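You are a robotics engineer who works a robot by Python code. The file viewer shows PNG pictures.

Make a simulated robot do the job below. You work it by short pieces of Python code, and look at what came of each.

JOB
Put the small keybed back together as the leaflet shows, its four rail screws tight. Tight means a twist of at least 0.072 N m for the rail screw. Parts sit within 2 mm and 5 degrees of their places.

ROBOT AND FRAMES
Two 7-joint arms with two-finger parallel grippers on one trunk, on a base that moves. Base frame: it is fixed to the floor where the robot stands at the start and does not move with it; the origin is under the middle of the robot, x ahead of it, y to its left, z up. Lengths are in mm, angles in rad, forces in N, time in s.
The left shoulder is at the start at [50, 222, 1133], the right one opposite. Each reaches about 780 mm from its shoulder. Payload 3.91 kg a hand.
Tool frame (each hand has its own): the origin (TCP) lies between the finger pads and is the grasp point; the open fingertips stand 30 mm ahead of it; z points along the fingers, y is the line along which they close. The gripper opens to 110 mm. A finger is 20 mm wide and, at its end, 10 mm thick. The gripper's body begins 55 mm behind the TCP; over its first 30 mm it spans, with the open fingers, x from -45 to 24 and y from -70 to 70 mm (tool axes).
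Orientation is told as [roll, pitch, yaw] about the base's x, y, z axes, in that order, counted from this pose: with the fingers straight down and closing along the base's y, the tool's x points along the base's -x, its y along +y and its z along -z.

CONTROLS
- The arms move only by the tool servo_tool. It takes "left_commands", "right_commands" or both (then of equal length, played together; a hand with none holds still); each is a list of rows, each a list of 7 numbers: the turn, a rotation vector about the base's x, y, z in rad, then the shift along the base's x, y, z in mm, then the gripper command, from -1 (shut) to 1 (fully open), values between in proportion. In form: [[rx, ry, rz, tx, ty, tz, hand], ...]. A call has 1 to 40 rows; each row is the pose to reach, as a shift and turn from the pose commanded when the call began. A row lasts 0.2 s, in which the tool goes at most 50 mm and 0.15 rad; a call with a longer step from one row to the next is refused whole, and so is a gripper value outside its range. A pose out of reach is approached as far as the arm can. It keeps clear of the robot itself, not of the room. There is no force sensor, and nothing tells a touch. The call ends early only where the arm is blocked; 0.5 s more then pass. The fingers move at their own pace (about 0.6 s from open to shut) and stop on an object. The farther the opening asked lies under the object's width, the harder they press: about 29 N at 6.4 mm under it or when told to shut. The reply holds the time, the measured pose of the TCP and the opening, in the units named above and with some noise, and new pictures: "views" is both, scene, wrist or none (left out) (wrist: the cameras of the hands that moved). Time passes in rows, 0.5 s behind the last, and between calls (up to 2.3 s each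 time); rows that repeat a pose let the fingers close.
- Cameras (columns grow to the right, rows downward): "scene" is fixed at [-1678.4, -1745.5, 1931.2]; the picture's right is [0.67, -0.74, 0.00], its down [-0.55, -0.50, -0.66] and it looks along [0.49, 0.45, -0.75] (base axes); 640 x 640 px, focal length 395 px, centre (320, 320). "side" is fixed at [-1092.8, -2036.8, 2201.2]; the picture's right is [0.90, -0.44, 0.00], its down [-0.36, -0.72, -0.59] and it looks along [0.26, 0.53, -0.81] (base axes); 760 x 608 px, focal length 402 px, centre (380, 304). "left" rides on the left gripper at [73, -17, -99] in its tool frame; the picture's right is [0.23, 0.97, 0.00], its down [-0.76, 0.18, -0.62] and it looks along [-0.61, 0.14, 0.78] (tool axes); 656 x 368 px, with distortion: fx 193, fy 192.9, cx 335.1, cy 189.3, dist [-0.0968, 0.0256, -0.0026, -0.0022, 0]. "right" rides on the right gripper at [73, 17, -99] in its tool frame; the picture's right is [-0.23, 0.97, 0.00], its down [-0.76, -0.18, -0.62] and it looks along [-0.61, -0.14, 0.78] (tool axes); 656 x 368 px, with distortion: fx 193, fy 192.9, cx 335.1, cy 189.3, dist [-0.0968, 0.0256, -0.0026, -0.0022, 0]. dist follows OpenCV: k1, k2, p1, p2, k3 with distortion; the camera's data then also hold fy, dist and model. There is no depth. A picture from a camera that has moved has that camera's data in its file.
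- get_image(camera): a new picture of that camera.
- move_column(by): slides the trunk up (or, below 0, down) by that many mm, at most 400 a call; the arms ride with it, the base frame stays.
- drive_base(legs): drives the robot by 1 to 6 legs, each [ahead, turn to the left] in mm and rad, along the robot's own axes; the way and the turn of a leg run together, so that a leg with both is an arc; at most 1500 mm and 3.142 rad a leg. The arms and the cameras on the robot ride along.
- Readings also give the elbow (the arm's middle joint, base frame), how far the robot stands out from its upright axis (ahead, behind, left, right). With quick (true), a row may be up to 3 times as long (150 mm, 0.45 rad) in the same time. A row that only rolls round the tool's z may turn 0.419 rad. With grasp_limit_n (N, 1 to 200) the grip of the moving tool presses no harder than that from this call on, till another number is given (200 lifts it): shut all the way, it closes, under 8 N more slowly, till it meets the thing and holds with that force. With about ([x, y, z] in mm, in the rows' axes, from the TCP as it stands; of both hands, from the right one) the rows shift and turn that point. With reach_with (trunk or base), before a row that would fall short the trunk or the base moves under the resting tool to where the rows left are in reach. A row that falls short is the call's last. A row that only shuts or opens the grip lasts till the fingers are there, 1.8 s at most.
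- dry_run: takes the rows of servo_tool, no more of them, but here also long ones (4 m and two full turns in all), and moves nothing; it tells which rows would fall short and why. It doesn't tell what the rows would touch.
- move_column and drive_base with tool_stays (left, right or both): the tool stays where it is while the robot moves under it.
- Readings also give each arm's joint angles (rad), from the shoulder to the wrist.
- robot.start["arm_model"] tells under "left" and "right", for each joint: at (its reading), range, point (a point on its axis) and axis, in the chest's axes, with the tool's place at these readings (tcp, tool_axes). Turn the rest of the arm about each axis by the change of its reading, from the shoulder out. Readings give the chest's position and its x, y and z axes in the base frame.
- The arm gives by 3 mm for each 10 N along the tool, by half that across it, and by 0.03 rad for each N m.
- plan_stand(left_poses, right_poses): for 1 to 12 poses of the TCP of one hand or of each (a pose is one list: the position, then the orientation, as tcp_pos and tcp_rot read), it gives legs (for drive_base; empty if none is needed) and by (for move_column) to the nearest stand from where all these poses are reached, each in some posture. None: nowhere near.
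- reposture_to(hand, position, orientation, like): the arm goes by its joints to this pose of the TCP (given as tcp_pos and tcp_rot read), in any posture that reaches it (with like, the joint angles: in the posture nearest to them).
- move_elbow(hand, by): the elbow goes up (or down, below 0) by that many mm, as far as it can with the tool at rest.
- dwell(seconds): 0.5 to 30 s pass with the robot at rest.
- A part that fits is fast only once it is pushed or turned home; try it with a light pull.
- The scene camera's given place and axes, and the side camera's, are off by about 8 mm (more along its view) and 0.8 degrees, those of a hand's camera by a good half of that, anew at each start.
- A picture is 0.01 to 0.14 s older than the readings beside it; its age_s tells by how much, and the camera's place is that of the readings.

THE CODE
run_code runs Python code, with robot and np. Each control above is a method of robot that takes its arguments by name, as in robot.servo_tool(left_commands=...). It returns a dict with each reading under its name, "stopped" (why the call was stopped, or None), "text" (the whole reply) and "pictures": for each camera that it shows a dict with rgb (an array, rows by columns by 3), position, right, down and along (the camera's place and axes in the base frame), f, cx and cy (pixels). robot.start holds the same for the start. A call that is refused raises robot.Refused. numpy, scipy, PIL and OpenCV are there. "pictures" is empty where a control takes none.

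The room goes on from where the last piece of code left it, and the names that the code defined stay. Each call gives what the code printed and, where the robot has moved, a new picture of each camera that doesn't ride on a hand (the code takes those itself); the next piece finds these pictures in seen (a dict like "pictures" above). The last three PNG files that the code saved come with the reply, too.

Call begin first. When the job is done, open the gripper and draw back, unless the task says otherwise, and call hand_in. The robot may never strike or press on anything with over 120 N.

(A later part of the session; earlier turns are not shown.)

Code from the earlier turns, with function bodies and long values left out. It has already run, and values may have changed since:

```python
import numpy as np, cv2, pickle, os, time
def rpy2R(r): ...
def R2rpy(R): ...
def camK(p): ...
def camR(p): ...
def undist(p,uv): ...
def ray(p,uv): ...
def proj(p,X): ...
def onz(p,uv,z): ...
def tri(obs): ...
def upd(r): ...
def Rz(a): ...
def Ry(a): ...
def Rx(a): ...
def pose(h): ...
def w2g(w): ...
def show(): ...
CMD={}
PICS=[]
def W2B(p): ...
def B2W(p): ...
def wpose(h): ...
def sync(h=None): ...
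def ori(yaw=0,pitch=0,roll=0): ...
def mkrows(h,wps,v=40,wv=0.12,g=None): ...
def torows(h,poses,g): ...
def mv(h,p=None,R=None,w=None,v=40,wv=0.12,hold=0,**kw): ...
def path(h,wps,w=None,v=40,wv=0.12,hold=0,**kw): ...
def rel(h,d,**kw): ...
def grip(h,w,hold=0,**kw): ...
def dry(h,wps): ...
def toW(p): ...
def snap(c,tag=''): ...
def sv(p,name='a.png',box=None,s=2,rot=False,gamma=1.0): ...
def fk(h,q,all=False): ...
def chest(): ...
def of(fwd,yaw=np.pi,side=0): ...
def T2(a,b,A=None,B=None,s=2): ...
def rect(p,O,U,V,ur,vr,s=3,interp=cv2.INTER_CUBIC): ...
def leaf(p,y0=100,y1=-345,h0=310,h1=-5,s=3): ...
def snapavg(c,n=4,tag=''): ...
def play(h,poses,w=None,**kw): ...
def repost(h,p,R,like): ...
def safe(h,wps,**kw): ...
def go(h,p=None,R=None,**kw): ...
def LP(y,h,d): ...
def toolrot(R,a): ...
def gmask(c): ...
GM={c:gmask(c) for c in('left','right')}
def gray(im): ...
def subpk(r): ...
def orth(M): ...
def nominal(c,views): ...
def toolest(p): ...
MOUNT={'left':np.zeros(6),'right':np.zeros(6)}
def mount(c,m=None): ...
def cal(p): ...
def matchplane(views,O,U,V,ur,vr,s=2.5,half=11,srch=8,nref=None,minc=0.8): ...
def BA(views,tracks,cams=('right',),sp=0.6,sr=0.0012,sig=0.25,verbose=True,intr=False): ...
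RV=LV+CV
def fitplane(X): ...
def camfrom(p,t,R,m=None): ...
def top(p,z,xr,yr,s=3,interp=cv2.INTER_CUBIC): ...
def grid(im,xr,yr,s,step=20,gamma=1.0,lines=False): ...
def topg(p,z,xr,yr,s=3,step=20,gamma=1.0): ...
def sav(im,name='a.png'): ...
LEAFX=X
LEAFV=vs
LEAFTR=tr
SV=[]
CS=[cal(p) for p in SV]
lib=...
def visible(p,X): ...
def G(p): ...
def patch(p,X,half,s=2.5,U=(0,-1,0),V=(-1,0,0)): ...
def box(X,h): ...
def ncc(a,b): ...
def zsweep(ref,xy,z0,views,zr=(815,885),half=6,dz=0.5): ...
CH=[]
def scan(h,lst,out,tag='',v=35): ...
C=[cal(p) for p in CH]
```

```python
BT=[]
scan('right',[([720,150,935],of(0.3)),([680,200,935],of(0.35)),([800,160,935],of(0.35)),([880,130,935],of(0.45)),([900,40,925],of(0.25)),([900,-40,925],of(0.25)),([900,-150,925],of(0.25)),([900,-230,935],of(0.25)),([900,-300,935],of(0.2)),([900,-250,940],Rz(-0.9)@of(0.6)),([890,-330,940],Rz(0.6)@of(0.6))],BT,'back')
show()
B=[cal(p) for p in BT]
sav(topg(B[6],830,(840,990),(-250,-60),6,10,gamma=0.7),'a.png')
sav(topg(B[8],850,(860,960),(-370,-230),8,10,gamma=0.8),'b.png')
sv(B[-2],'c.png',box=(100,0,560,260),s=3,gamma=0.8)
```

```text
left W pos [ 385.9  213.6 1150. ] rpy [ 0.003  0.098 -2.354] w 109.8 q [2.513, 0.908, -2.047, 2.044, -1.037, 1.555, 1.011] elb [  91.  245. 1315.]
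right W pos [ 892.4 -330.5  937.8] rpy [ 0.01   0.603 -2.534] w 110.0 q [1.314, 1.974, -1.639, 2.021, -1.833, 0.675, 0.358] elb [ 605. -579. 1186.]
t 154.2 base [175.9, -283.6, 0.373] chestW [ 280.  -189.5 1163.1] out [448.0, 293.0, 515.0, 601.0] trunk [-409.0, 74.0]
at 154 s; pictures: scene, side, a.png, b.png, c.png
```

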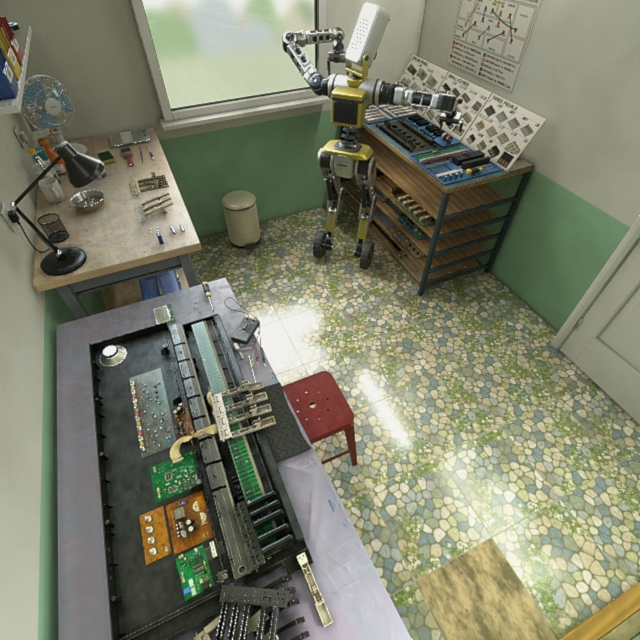

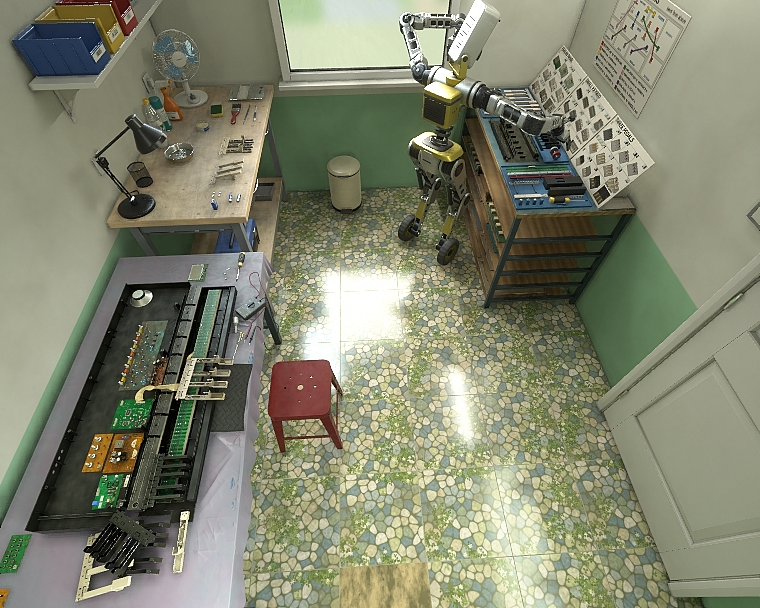

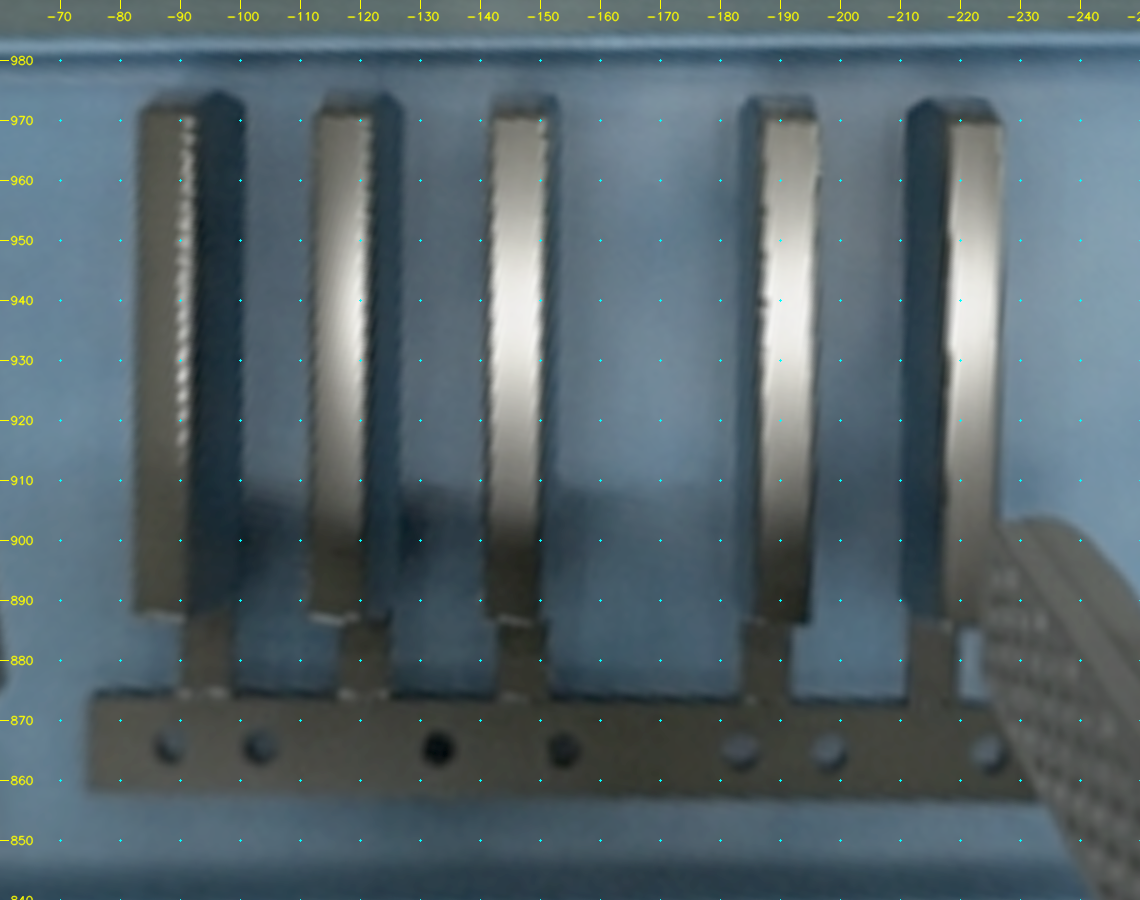

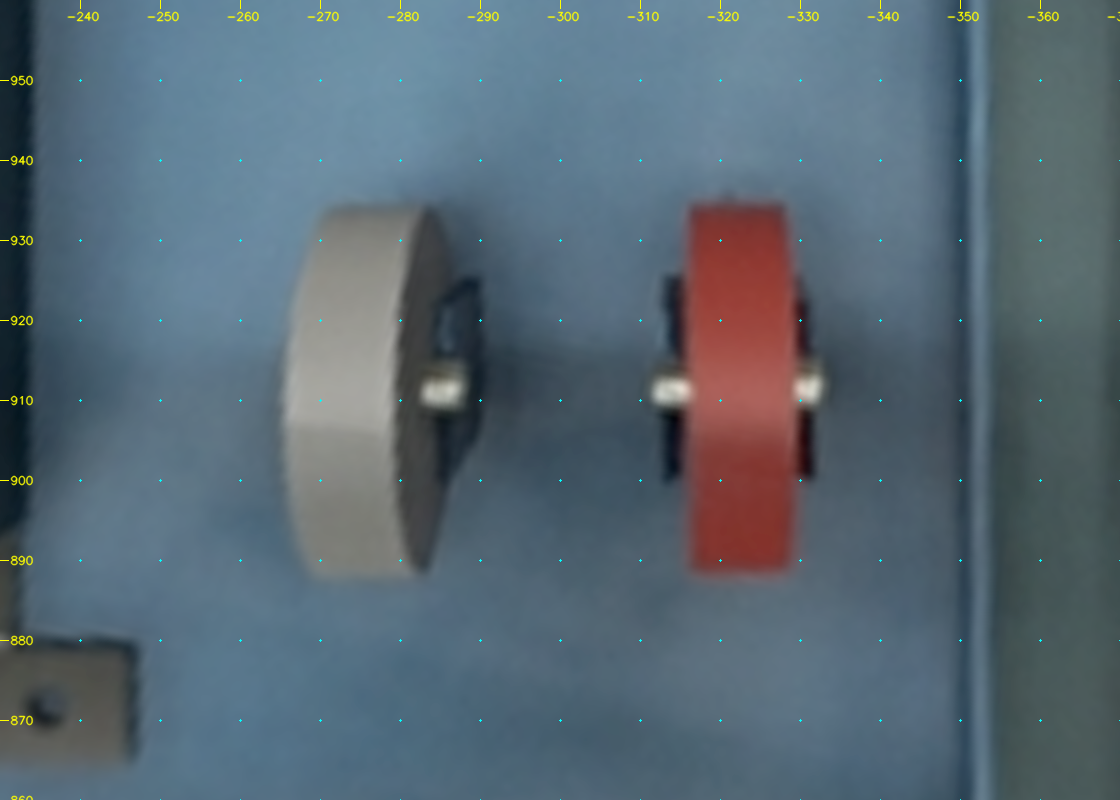

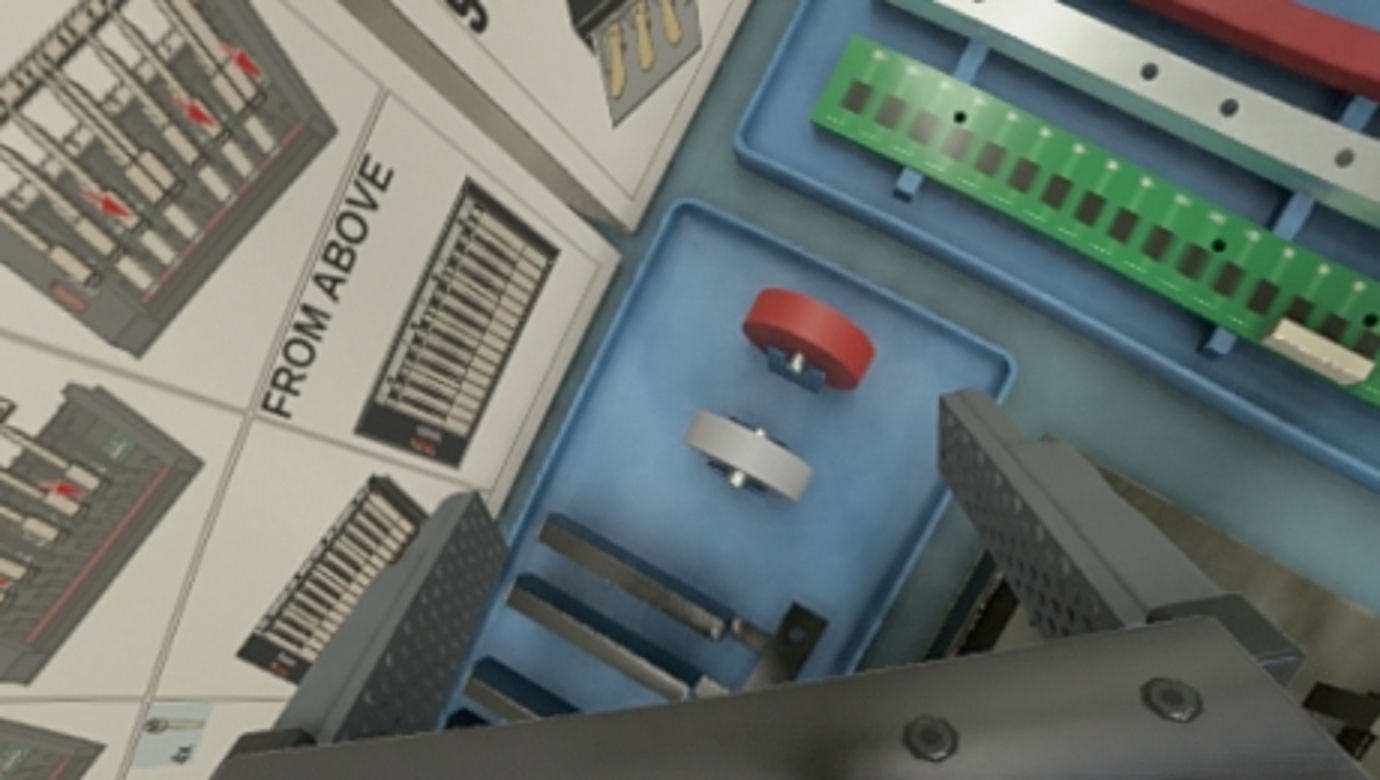

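```python
go('right',[820,-250,1050],of(0.3),v=35)
r=upd(robot.drive_base(legs=[[0,-0.78]])); sync(); show()
RT=[]
go('right',[790,-400,1000],of(0.2),v=35)
scan('right',[([790,-290,930],of(0.15)),([715,-290,930],of(0.1)),([715,-190,930],of(0.1)),([650,-170,930],of(0.1)),([650,-280,930],of(0.1))],CH,'chassis')
scan('right',[([660,-420,930],of(0.1)),([660,-530,930],of(0.1)),([660,-650,930],of(0.1)),([760,-680,940],of(0.15)),([760,-550,945],of(0.15)),([760,-420,930],of(0.15)),([850,-420,930],of(0.25)),([920,-420,940],of(0.45)),([900,-560,955],of(0.45)),([890,-660,955],of(0.45))],RT,'rtray')
show()
Q=[cal(p) for p in RT]
sav(topg(Q[1],830,(590,720),(-720,-380),4,20),'a.png')
sav(topg(Q[3],840,(690,830),(-760,-520),6,20),'b.png')
sav(topg(Q[-1],840,(820,1000),(-760,-520),5,20,0.7),'c.png')
```

```text
left W pos [ 638.    24.8 1150.5] rpy [ 0.002  0.099 -3.129] w 109.8 q [2.513, 0.908, -2.046, 2.044, -1.037, 1.555, 1.012] elb [ 451.  257. 1314.]
right W pos [ 624.3 -608.6 1047.6] rpy [0.002 0.3   2.377] w 110.0 q [1.415, 1.623, -1.168, 2.183, -1.717, 1.7, 1.304] elb [ 340. -709. 1169.]
t 158.6 base [182.7, -288.0, -0.397] chestW [ 280.1 -189.4 1163.1] out [448.0, 293.0, 515.0, 582.0] trunk [-404.0, 78.0]
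left W pos [ 637.6   24.6 1150.5] rpy [ 0.002  0.099 -3.129] w 109.8 q [2.513, 0.908, -2.046, 2.044, -1.037, 1.555, 1.012] elb [ 448.  261. 1318.]
right W pos [ 889.1 -661.8  953.2] rpy [0.001 0.451 3.136] w 110.0 q [1.292, 0.946, -1.178, 0.969, -1.798, 1.162, 0.0] elb [ 521. -640. 1118.]
t 179.4 base [182.7, -288.0, -0.397] chestW [ 280.4 -190.1 1163.1] out [645.0, 293.0, 515.0, 548.0] trunk [-404.0, 78.0]
at 179 s; pictures: scene, side, a.png, b.png, c.png
```

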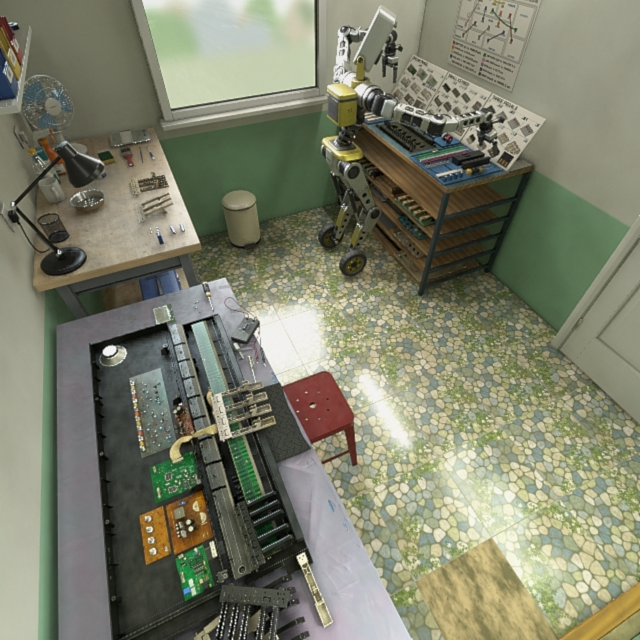

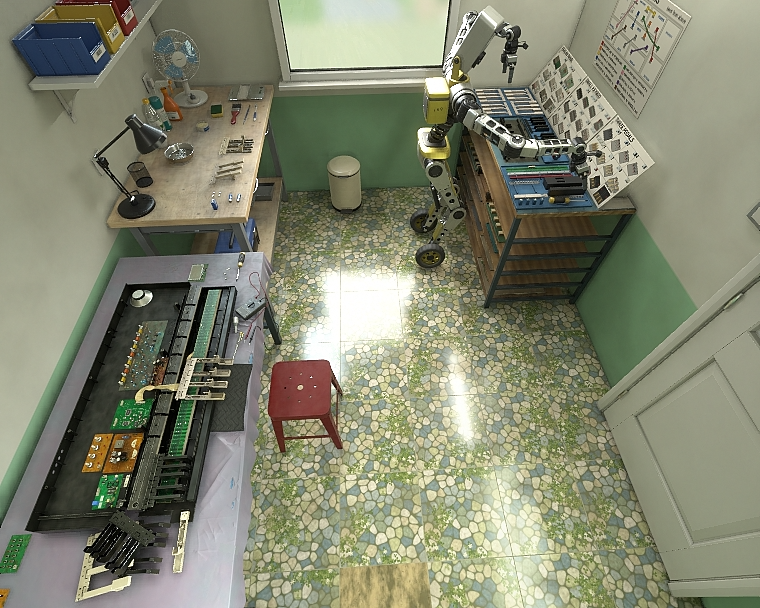

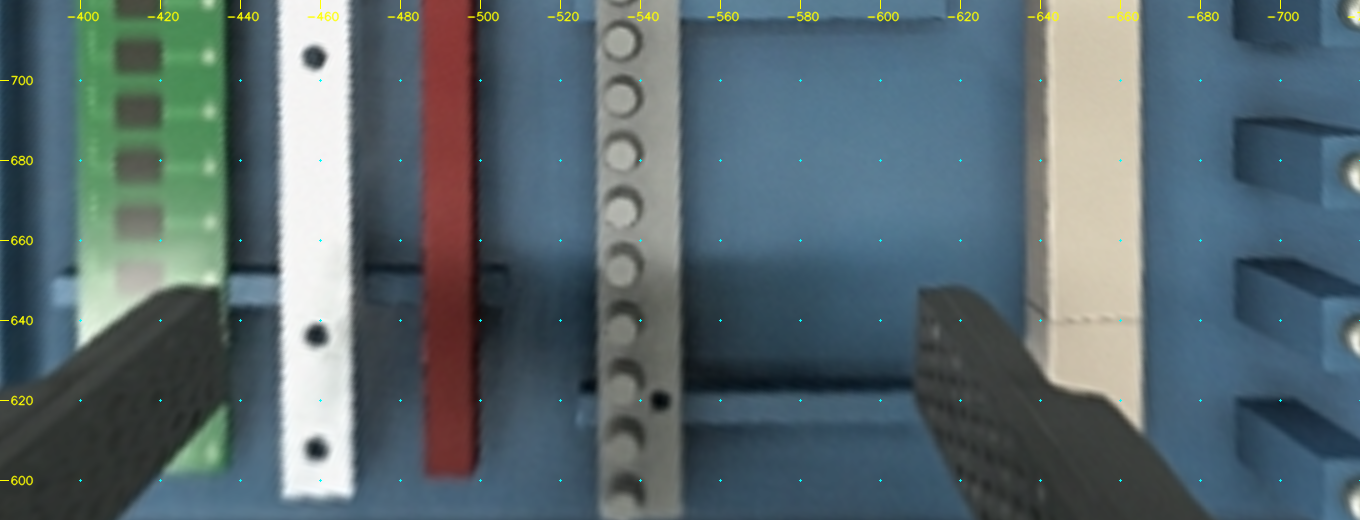

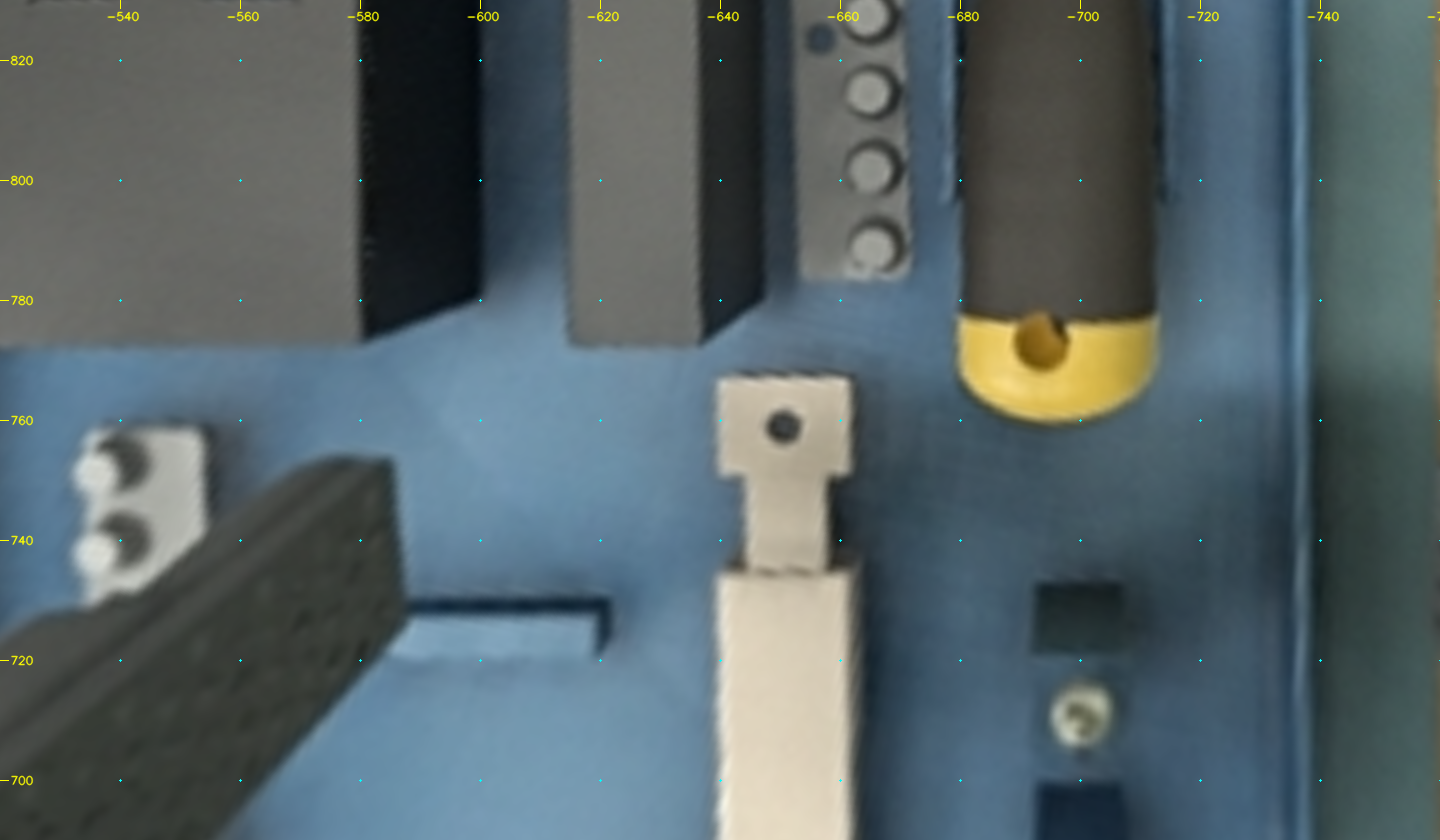

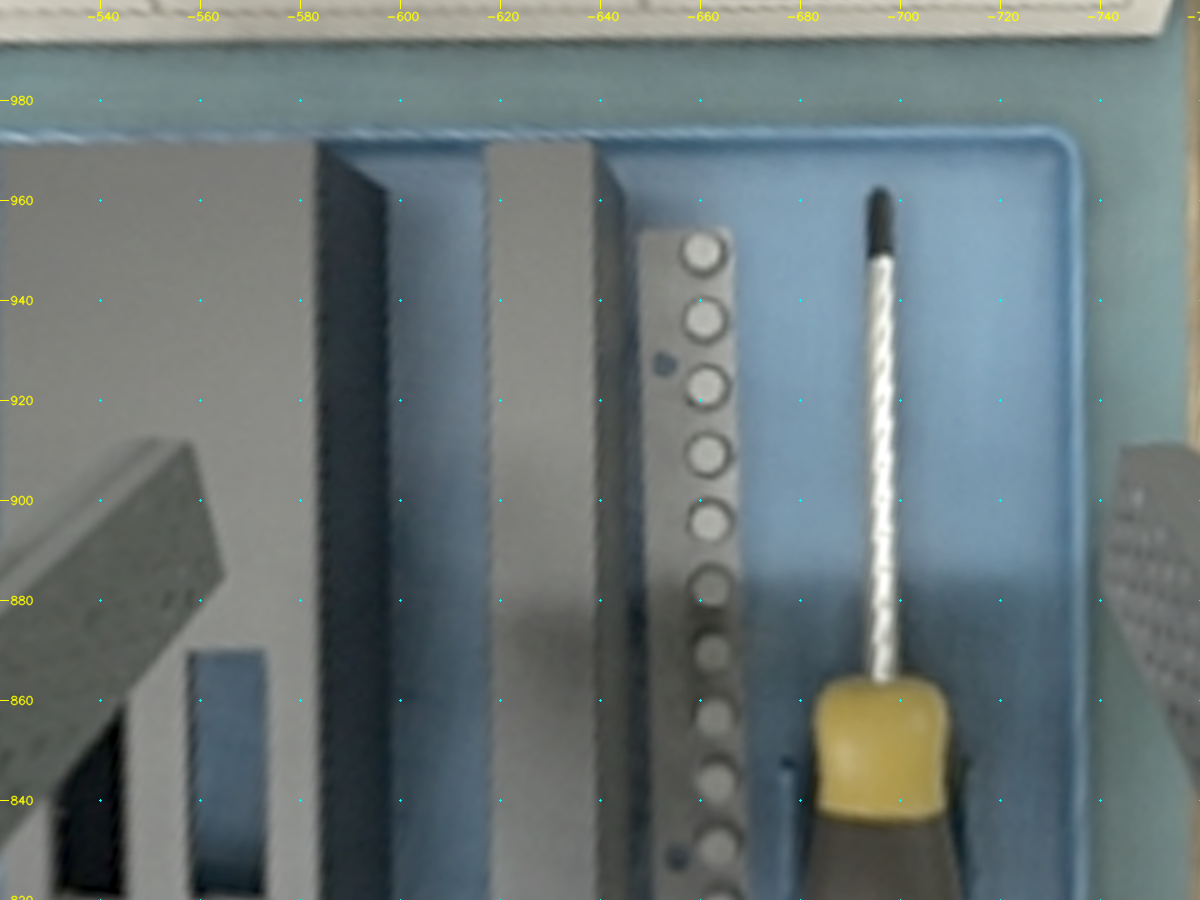

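```python
lib=r'''
def patches(p,Xs,half,s=1.5):
    n=int(half*s); u=np.arange(-n,n+1)/s
    off=u[None,:,None]*np.array([0,-1.,0])+u[:,None,None]*np.array([-1.,0,0])
    P=np.asarray(Xs)[:,None,None,:]+off[None]
    uv=np.nan_to_num(proj(p,P),nan=-100).clip(-1000,2000).astype(np.float32).reshape(-1,2*n+1,2)
    return cv2.remap(G(p),uv[...,0],uv[...,1],cv2.INTER_LINEAR).reshape(len(Xs),-1)
def nrm(a):
    a=a-a.mean(-1,keepdims=True); return a/np.sqrt((a*a).sum(-1,keepdims=True)+1e-3)
def res(p,x):
    a=proj(p,np.array([x,x+[1,0,0],x+[0,1,0]])); J=a[1:]-a[0]
    return np.linalg.svd(J)[1][1] if np.isfinite(J).all() else 0
def matchone(ref,X,v,half=5,srch=2.5,s=3,T=None):
    if T is None: T=patch(ref,X,half,s)
    I=patch(v,X,half+srch,s); r=cv2.matchTemplate(I,T,cv2.TM_CCOEFF_NORMED); k=subpk(r)
    if k is None: return None
    d=(k[0]-(np.array(r.shape[::-1])-1)/2)/s
    return proj(v,X+np.array([-d[1],-d[0],0])),k[1],d
def findtracks(views,refs=None,zr=(818,880),half=5,minres=0.75,ncor=70,minc=0.9,xr=(585,985),taken=None):
    tracks=[];info=[]; taken=[] if taken is None else taken
    for ri in (refs if refs is not None else range(len(views))):
        ref=views[ri]; g=cv2.GaussianBlur(np.sqrt(G(ref)+10),(0,0),0.8)
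        mk=cv2.erode(ref.get('mask',GM[ref['cam']]),np.ones((17,17),np.uint8))
        uu,vv=np.meshgrid(np.arange(0,656,8),np.arange(0,368,8)); P=onz(ref,np.c_[uu.ravel(),vv.ravel()],835)
        okk=((np.linalg.norm(P-ref['position'],axis=1)<300)&(P[:,0]>xr[0])&(P[:,0]<xr[1])).reshape(uu.shape).astype(np.uint8)
        mk=mk*cv2.resize(okk,(656,368),interpolation=cv2.INTER_NEAREST)
        c=cv2.goodFeaturesToTrack(g,ncor,0.01,9,mask=mk,blockSize=7)
        if c is None: continue
        for uv in c[:,0]:
            zs=np.arange(zr[0],zr[1],1.0); d=ray(ref,uv)[0]; Xs=ref['position']+d*((zs-ref['position'][2])/d[2])[:,None]
            X0=Xs[len(zs)//3]
            if res(ref,X0)<minres: continue
            vs=[i for i,v in enumerate(views) if i!=ri and np.linalg.norm(v['position']-X0)<330 and d@(X0-v['position'])/np.linalg.norm(X0-v['position'])>0.7 and visible(v,box(X0,half+3)) and res(v,X0)>0.5]
            if len(vs)<2: continue
            A=nrm(patches(ref,Xs,half)); S=np.array([(A*nrm(patches(views[i],Xs,half))).sum(1) for i in vs])
            sc=(np.clip(S,0.4,1)**3).mean(0); k=int(sc.argmax())
            if k==0 or k==len(zs)-1: continue
            X=Xs[k]
            if any(np.linalg.norm(X-t)<5 for t in taken): continue
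            T=patch(ref,X,half,3); tr=[(ri,proj(ref,X))]
            e=np.linalg.eigvalsh(np.cov(np.array([q.ravel() for q in np.gradient(cv2.GaussianBlur(T,(0,0),1.5))])))
            if e[0]<0.08*e[1]: continue
            for i in vs:
                m=matchone(ref,X,views[i],half,2.0,3,T)
                if m and m[1]>minc: tr.append((i,m[0]))
            if len(tr)>=3: tracks.append((X,tr)); taken.append(X)
    return tracks
def prune(vs,tracks,X,th=0.45):
    out=[]
    for x,(_,tr) in zip(X,tracks):
        e=[np.linalg.norm(proj(vs[i],x)-uv) for i,uv in tr]
        if e[0]>th: continue
        t=[o for o,ee in zip(tr,e) if ee<th]
        if len(t)>=3 and len(t)>=0.7*len(tr): out.append((x,t))
    return out
'''
open('lib11.py','w').write(lib); exec(lib)
MV=SV+CH+BT+RT; MC=[cal(p) for p in MV]
t0=time.time(); TR=findtracks(MC); print(len(TR),sum(len(t[1]) for t in TR),time.time()-t0)
m,vs,X=BA(MV,TR,cams=())
TR2=prune(vs,TR,X,0.6); m,vs,X=BA(MV,TR2,cams=())
TR2=prune(vs,TR2,X,0.35); m,vs,X=BA(MV,TR2,cams=())
print(len(TR2),np.bincount([i for x,t in TR2 for i,uv in t],minlength=len(MV)),time.time()-t0)
```

```text
398 1824 49.36622762680054
obs 1824 rms px 0.17361310163945753 pose dev [0.505 0.543 0.714 0.371 0.389 0.386]
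obs 1601 rms px 0.12155732676485743 pose dev [0.462 0.445 0.652 0.384 0.385 0.376]
obs 1381 rms px 0.09286483187323699 pose dev [0.352 0.369 0.542 0.371 0.379 0.367]
306 [29 16 17 21 45 49 23 35 20 40 44 62 58 26 21 40 42 45 46 38 31 35 15 28 62 34 47 30 28 25 23 45 31 64 16 24 13  6  3 13 41 29 18  1  2] 54.40545296669006
at 179 s; pictures: none, as the robot has not moved
```

```python
ALLV=MV+RV; n0=len(MV)
ALLT=TR2+[(x,[(i+n0,uv) for i,uv in t]) for x,(x0,t) in zip(LEAFX,LEAFTR)]
m,VS,X=BA(ALLV,ALLT,sp=0.45,sr=0.0008,sig=0.15)
MOUNT['right']=m[0,:6].copy(); print(mount('right'))
MAP=[(x,VS[t[0][0]]) for x,(x0,t) in zip(X[:len(TR2)],TR2)]
VS=VS[:n0]
lib=r'''
def fuse(views,z,xr,yr,s=6,pw=4,mode='mean'):
    acc=0;ws=0;ims=[];W=[]
    xs=xr[1]-np.arange(int(round((xr[1]-xr[0])*s)))/s; ys=yr[1]-np.arange(int(round((yr[1]-yr[0])*s)))/s
    P=np.stack(np.broadcast_arrays(xs[:,None],ys[None,:],z),-1).astype(float)
    for p in views:
        d=P[::8,::8]-p['position']; r=np.linalg.norm(d,axis=-1)
        if r.min()>260: continue
        w=(np.abs(d[...,2])/r)**(2*pw)*(170/r)**pw
        uv=np.nan_to_num(proj(p,P),nan=-100).clip(-1000,2000).astype(np.float32)
        m=cv2.remap(cv2.GaussianBlur(cv2.erode(p.get('mask',GM[p['cam']]),np.ones((5,5),np.uint8)),(0,0),2),uv[...,0],uv[...,1],cv2.INTER_LINEAR)/255.
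        w=cv2.resize(w,(P.shape[1],P.shape[0]))*m**4
        acc=acc+cv2.remap(p['rgb'],uv[...,0],uv[...,1],cv2.INTER_CUBIC)*w[...,None]; ws=ws+w
    return (acc/(ws[...,None]+1e-9)).clip(0,255).astype(np.uint8)
def fuseg(views,z,xr,yr,s=6,step=10,gamma=1.0,pw=4): return grid(fuse(views,z,xr,yr,s,pw),xr,yr,s,step,gamma)
'''
open('lib12.py','w').write(lib); exec(lib)
sav(fuseg(VS,852,(600,830),(-335,110),3.4,20,0.7),'a.png')
Xm=np.array([x for x,v in MAP])
k=(Xm[:,0]<820)&(Xm[:,1]>-335)&(Xm[:,1]<110); print(Xm[k][np.argsort(Xm[k][:,0])].round(1))
```

```text
obs 3825 rms px 0.06542353464469783 pose dev [0.462 0.374 0.587 0.414 0.351 0.411]
mount [[-0.131  0.295 -8.344 -4.965 -1.208  5.668  0.     0.     0.     0.   ]] 
 sd [[0.198 0.239 0.278 0.123 0.115 0.303 3.    3.    3.    3.   ]]
(array([ 68.941,  15.021, -93.682]), array([[-0.219,  0.976,  0.   ],
       [-0.763, -0.171, -0.623],
       [-0.608, -0.137,  0.782]]))
[[ 621.9 -310.8  850.1]
 [ 630.4   47.6  836.9]
 [ 633.2 -323.2  839.8]
 [ 633.2   93.8  835.2]
 [ 649.7   37.8  830.9]
 [ 669.3  -40.8  825.2]
 [ 669.8  -85.8  851.7]
 [ 670.4 -132.4  852. ]
 [ 670.4 -109.3  851.9]
 [ 670.6 -156.   852.2]
 [ 670.6    8.5  851.9]
 [ 670.7  -95.2  852.5]
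 [ 670.9 -203.5  851.7]
 [ 671.   -70.9  852.8]
 [ 671.2 -226.5  852.1]
 [ 671.5  -38.5  852.2]
 [ 671.5 -179.1  852.4]
 [ 671.7  -47.7  852.3]
 [ 671.8  -61.3  852.6]
 [ 672.1   22.9  851.5]
 [ 672.2 -250.7  852.3]
 [ 672.2 -212.8  852.7]
 [ 673.   -25.2  852.1]
 [ 673.1 -118.8  852.1]
 [ 674.3 -236.   852.7]
 [ 685.2   89.9  853.2]
 [ 690.6  -11.1  825.4]
 [ 690.8 -145.   825.6]
 [ 691.1 -214.3  826. ]
 [ 691.2  -76.6  826.2]
 [ 691.3 -173.2  826.1]
 [ 691.4 -102.3  827.2]
 [ 691.7 -241.6  825.7]
 [ 695.    91.1  849.1]
 [ 702.7   65.8  835.6]
 [ 710.1    6.9  826.3]
 [ 710.6  -41.3  840.3]
 [ 711.  -207.8  839.3]
 [ 711.8  -90.6  827.5]
 [ 712.4  -43.8  827.3]
 [ 739.1  -40.5  826. ]
 [ 739.9 -207.3  825.9]
 [ 740.4 -260.   825.2]
 [ 740.9 -259.1  839.6]
 [ 741.1  -44.5  839.5]
 [ 741.4 -302.6  825.5]
 [ 742.2 -204.3  839.5]
 [ 781.6 -101.1  823.3]
 [ 788.3   38.4  850.1]
 [ 790.  -309.5  825.1]
 [ 793.6   27.6  852.6]
 [ 795.2 -134.1  852.5]
 [ 795.2    1.1  852.2]
 [ 795.3  -63.3  853.1]
 [ 795.9  -94.2  852.4]
 [ 796.    96.5  827.5]
 [ 796.  -178.5  852.1]
 [ 796.9 -274.6  853. ]
 [ 797.6 -330.5  826.1]
 [ 800.4   38.6  852. ]
 [ 806.5 -328.6  825.2]
 [ 812.2  101.6  823.8]]
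at 179 s; pictures: a.png
```

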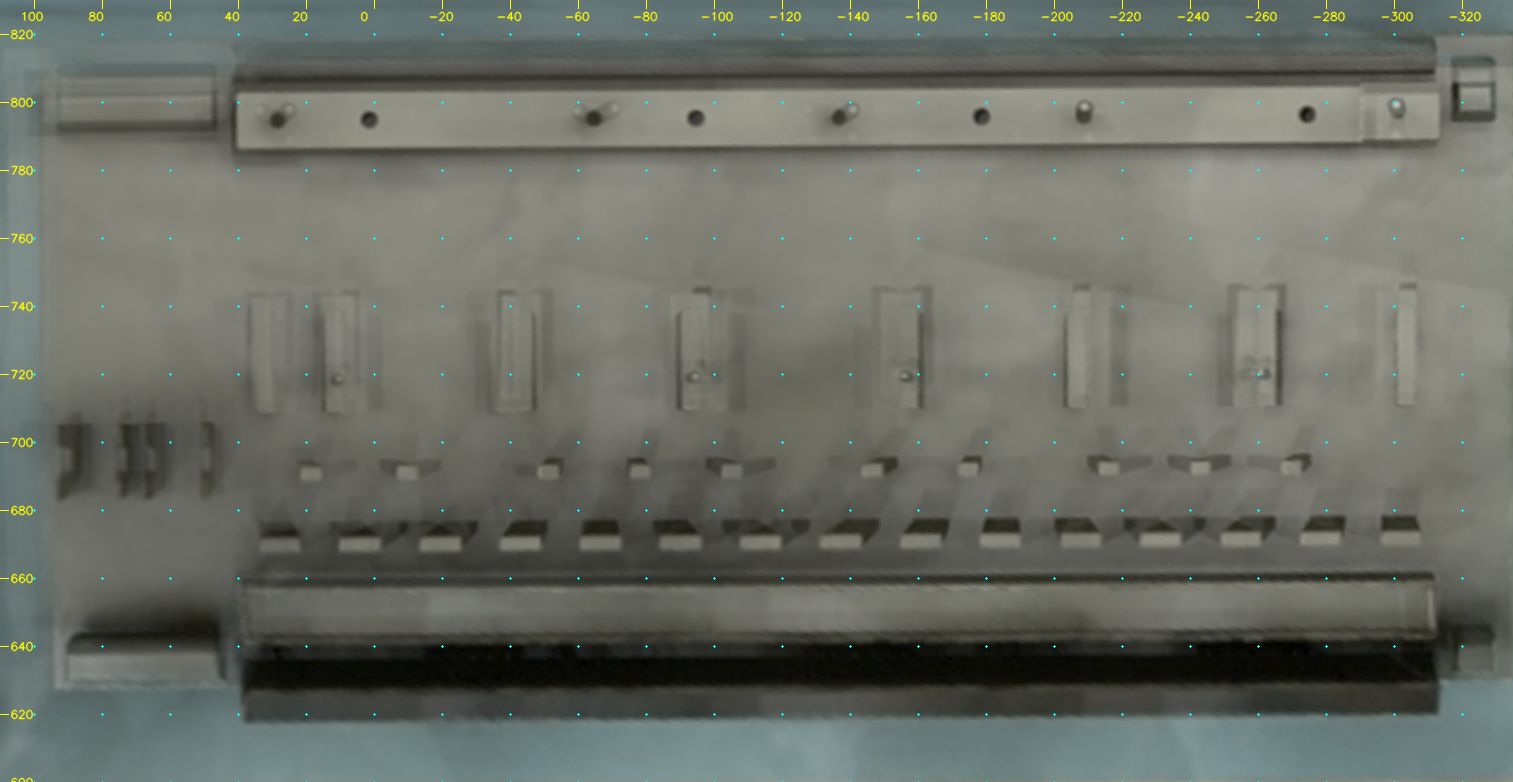

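```python
dth=0.0058; Q_=Rz(-dth); TH=-0.41+dth
done=set()
def rb(p):
    if id(p) in done: return
    done.add(id(p))
    for k in('position','right','down','along'): p[k]=Q_@p[k]
    for k in('tcp','cmd','tool'):
        if k in p: p[k]=(Q_@p[k][0],Q_@p[k][1])
    if 'raw' in p: p['raw']={k:Q_@v for k,v in p['raw'].items()}
for p in PICS+VS+LEAFV: rb(p)
MAP=[(Q_@x,v) for x,v in MAP]; LEAFX=LEAFX@Q_.T
for h in CMD: CMD[h]=(Q_@CMD[h][0],Q_@CMD[h][1])
byid={v['id']:v for v in VS}
def view(p,X,name=None,w=120,h=80,s=8,gamma=0.7,up=(0,0,1)):
    """virtual pinhole view from the camera centred at X"""
    X=np.asarray(X,float); a=X-p['position']; a/=np.linalg.norm(a); U=np.cross(a,up); U/=np.linalg.norm(U); V=np.cross(a,U)
    im=rect(p,X,U,V,(-w/2,w/2),(-h/2,h/2),s); im=(255*(im/255.)**gamma).astype(np.uint8)
    cv2.putText(im,str(p['id']),(4,14),0,0.5,(255,255,0),1)
    if name: sav(im,name)
    return im
def best(X,views,n=6,h=20,maxd=330):
    X=np.asarray(X,float)
    c=[v for v in views if np.linalg.norm(v['position']-X)<maxd and visible(v,box(X,h))]
    c.sort(key=lambda v:np.linalg.norm(v['position']-X)); 
    return c if len(c)<=n else [c[int(i)] for i in np.linspace(0,len(c)-1,n)]
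def tile(ims,nc=3):
    while len(ims)%nc: ims=ims+[ims[0]*0]
    return np.vstack([np.hstack(ims[i:i+nc]) for i in range(0,len(ims),nc)])
def multi(X,views=None,n=6,w=80,h=60,s=6,gamma=0.7,nc=3,hh=18,maxd=330,up=(0,0,1)):
    return tile([view(v,X,None,w,h,s,gamma,up) for v in best(X,views or VS,n,hh,maxd)],nc)
sav(multi([645,45,840]),'a.png'); sav(multi([645,-315,840]),'b.png'); sav(multi([795,-310,845]),'c.png')
```

```text
at 179 s; pictures: a.png, b.png, c.png
```

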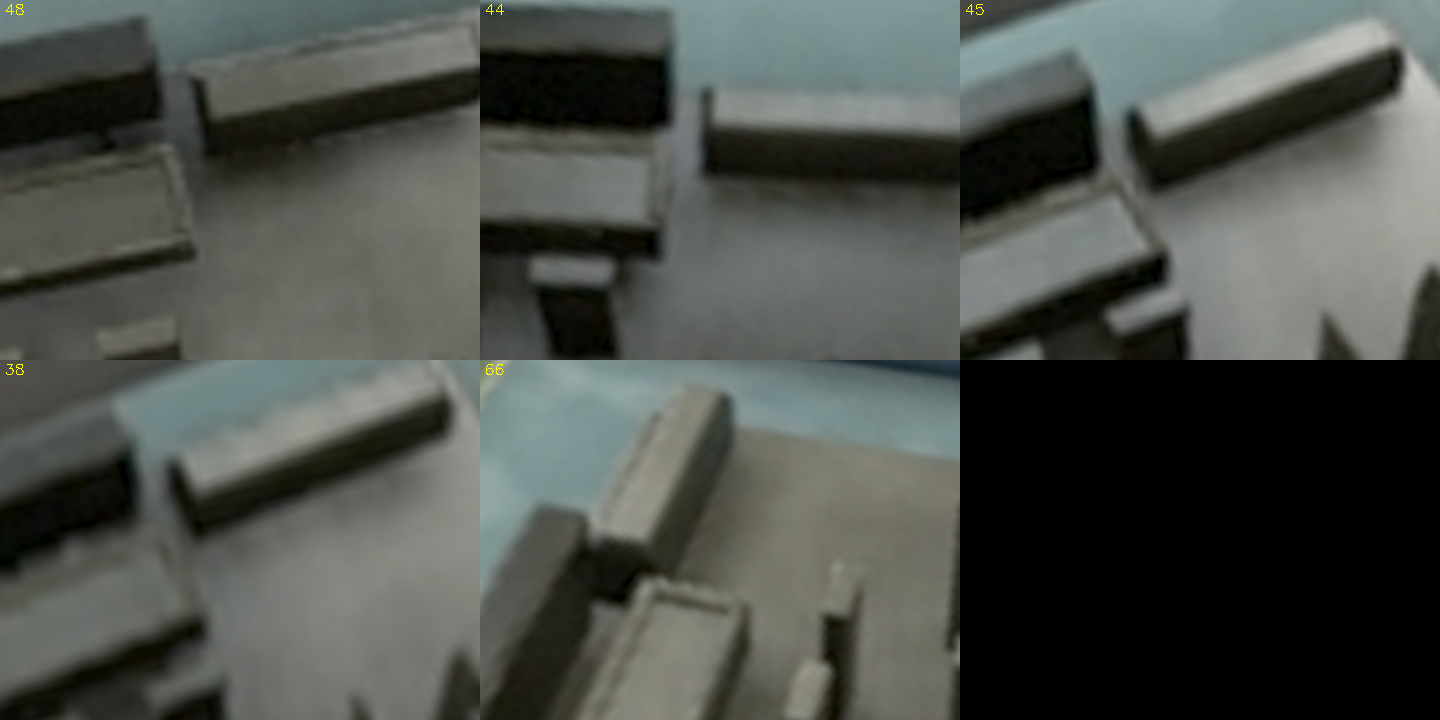

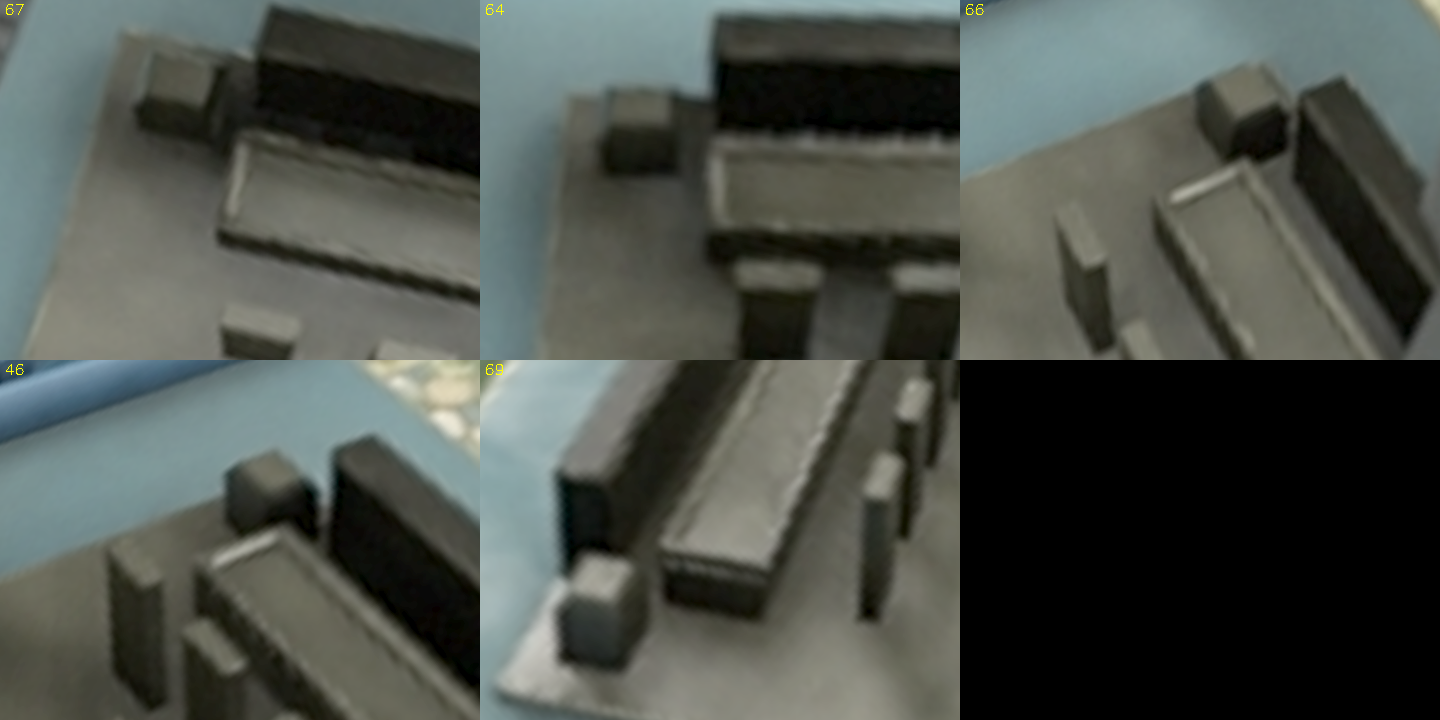

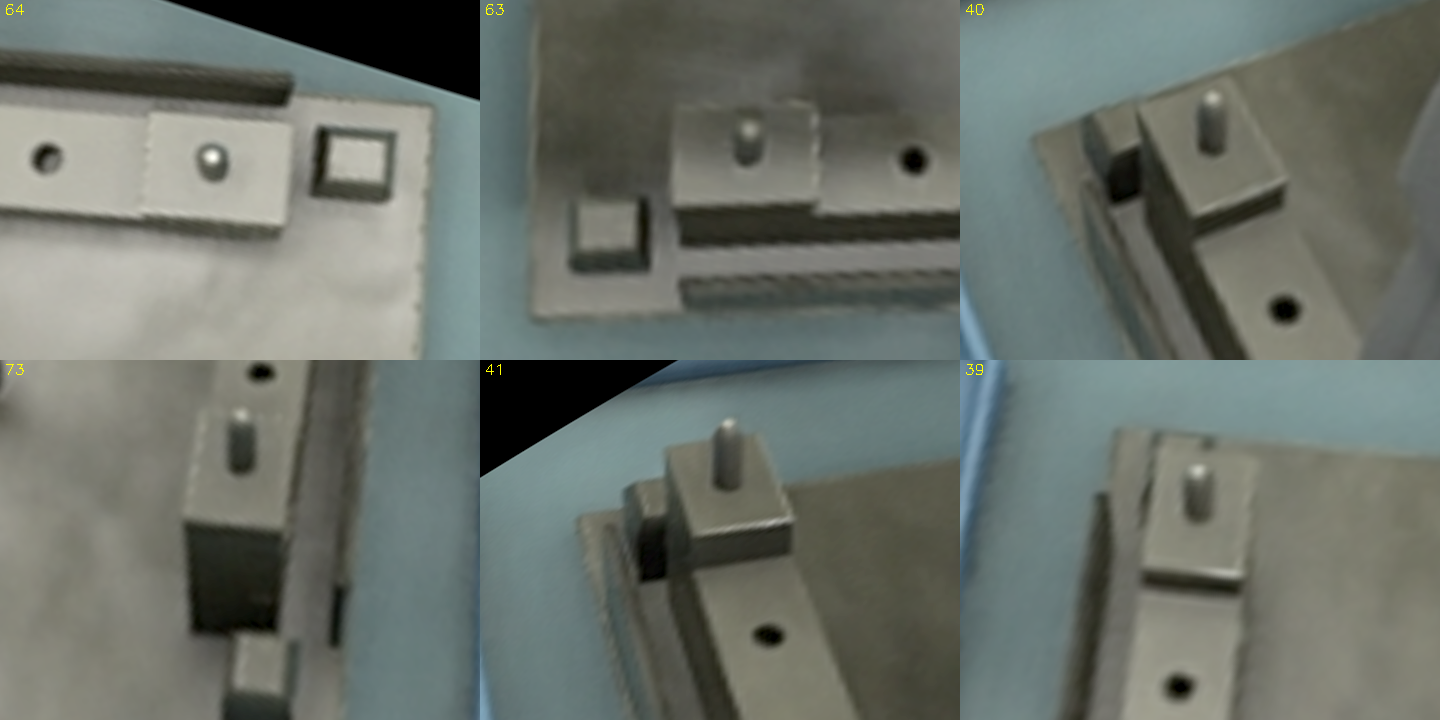

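```python
lib=r'''
LAST={}
def multi(X,views=None,n=6,w=80,h=60,s=6,gamma=0.7,nc=3,hh=18,maxd=330,up=(0,0,1),key='a',vs=None,draw=None):
    vs=vs or best(X,views or VS,n,hh,maxd); X=np.asarray(X,float); ims=[];fr=[]
    for v in vs:
        a=X-v['position']; a/=np.linalg.norm(a); U=np.cross(a,up); U/=np.linalg.norm(U); V=np.cross(a,U)
        im=view(v,X,None,w,h,s,gamma,up); fr.append((v,X,U,V,a))
        if draw is not None:
            for P,col in draw:
                P=np.asarray(P,float).reshape(-1,3); d=P-v['position']; Y=v['position']+d*(((X-v['position'])@a)/(d@a))[:,None]-X
                q=np.c_[(Y@U+w/2)*s,(Y@V+h/2)*s]
                if len(q)==1: cv2.circle(im,tuple((q[0]*16).round().astype(int).tolist()),24,col,-1,cv2.LINE_AA,4)
                else: cv2.polylines(im,[(q*16).round().astype(np.int32)],False,col,1,cv2.LINE_AA,4)
        ims.append(im)
    LAST[key]=(fr,w,h,s,nc); im=tile(ims,min(nc,len(ims))); sav(im,key+'.png'); return [v['id'] for v in vs]
def pick(key,*pts):
    fr,w,h,s,nc=LAST[key]; obs=[]
    for px,py in pts:
        i=int(py//(h*s))*nc+int(px//(w*s)); v,X,U,V,a=fr[i]
        obs.append((v,proj(v,X+U*((px%(w*s))/s-w/2)+V*((py%(h*s))/s-h/2))))
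    X,e=tri(obs); return X.round(2),round(float(np.abs(e).max()),1)
def rectz(x0,x1,y0,y1,z): return [(x0,y0,z),(x1,y0,z),(x1,y1,z),(x0,y1,z),(x0,y0,z)]
def wbox(x0,x1,y0,y1,z0,z1,col=(255,0,255)):
    return [(rectz(x0,x1,y0,y1,z0),col),(rectz(x0,x1,y0,y1,z1),col)]+[([(x,y,z0),(x,y,z1)],col) for x in(x0,x1) for y in(y0,y1)]
def circ(c,r,ax=2):
    t=np.linspace(0,2*np.pi,33); P=np.zeros((33,3)); i,j=[k for k in range(3) if k!=ax]; P[:,i]=r*np.cos(t);P[:,j]=r*np.sin(t); return P+np.asarray(c,float)
def blob(p,X,r,dark=True,s=6,it=3,U=(0,-1,0),V=(-1,0,0)):
    """centre of a round hole by radial gradients; returns pixel, radius, rms"""
    X=np.array(X,float);U=np.asarray(U,float);V=np.asarray(V,float); t=np.linspace(0,2*np.pi,36,endpoint=False); D=np.cos(t)[:,None]*U+np.sin(t)[:,None]*V
    for k in range(it):
        rr=np.arange(max(0.3,r-1.8),r+1.8,0.1)
        uv=proj(p,X+D[:,None,:]*rr[None,:,None]).astype(np.float32)
        I=cv2.remap(G(p),uv[...,0],uv[...,1],cv2.INTER_CUBIC); g=np.gradient(cv2.GaussianBlur(I,(0,0),sigmaX=2,sigmaY=0.01),axis=1)*(1 if dark else -1)
        if dark is None: g=np.abs(g)
        g=np.clip(g,0,None); w=g.max(1); gg=np.clip(g-0.6*w[:,None],0,None); re=(gg*rr).sum(1)/(gg.sum(1)+1e-9)
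        A=np.c_[np.cos(t),np.sin(t),np.ones(36)]; ww=np.sqrt(np.minimum(w,np.median(w))+1e-6)
        for j in range(3):
            c=np.linalg.lstsq(A*ww[:,None],re*ww,rcond=None)[0]; e=A@c-re; ww=np.sqrt(np.minimum(w,np.median(w))+1e-6)/np.sqrt(1+(e/0.25)**2)
        X=X+c[0]*U+c[1]*V
    return proj(p,X),c[2],float(np.median(np.abs(e))),X
def hole(X,r,views=None,dark=True,maxd=260,minc=0.75,fixz=False,verbose=False):
    X=np.array(X,float)
    for it in range(3):
        obs=[];rs=[];Y=[]
        for v in (views or VS):
            d=X-v['position']; n=np.linalg.norm(d)
            if n>maxd or -d[2]/n<minc or not visible(v,box(X,r+2)): continue
            uv,rr,e,y=blob(v,X,r,dark)
            if e<0.3 and abs(rr-r)<0.9: obs.append((v,uv)); rs.append(rr);Y.append(y)
        if len(obs)<(1 if fixz else 2): return None
        if fixz: X=np.median(Y,0); e=np.array(Y)-X
        else: X,e=tri(obs)
    if verbose: print([v['id'] for v,u in obs],e)
    return X.round(2),round(float(np.mean(rs)),2),len(obs),round(float(np.abs(e).max()),2)
'''
open('lib13.py','w').write(lib); exec(lib)
for y in(-3.5,-98.8,-183.1,-279.2): print('screw',hole([795.2,y,852.3],2.2))
sav(fuseg(VS,832,(580,980),(-560,-380),3.4,20,0.8),'a.png')
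multi([720,-100,840],w=60,h=50,s=8,key='b')
```

```text
screw (array([794.85,  -3.13, 852.11]), 2.42, 8, 0.3)
screw (array([794.84, -99.08, 852.22]), 2.34, 8, 0.4)
screw (array([ 794.83, -183.13,  852.66]), 2.41, 6, 0.5)
screw (array([ 794.82, -278.95,  852.6 ]), 2.4, 4, 0.2)
at 179 s; pictures: a.png, b.png
```

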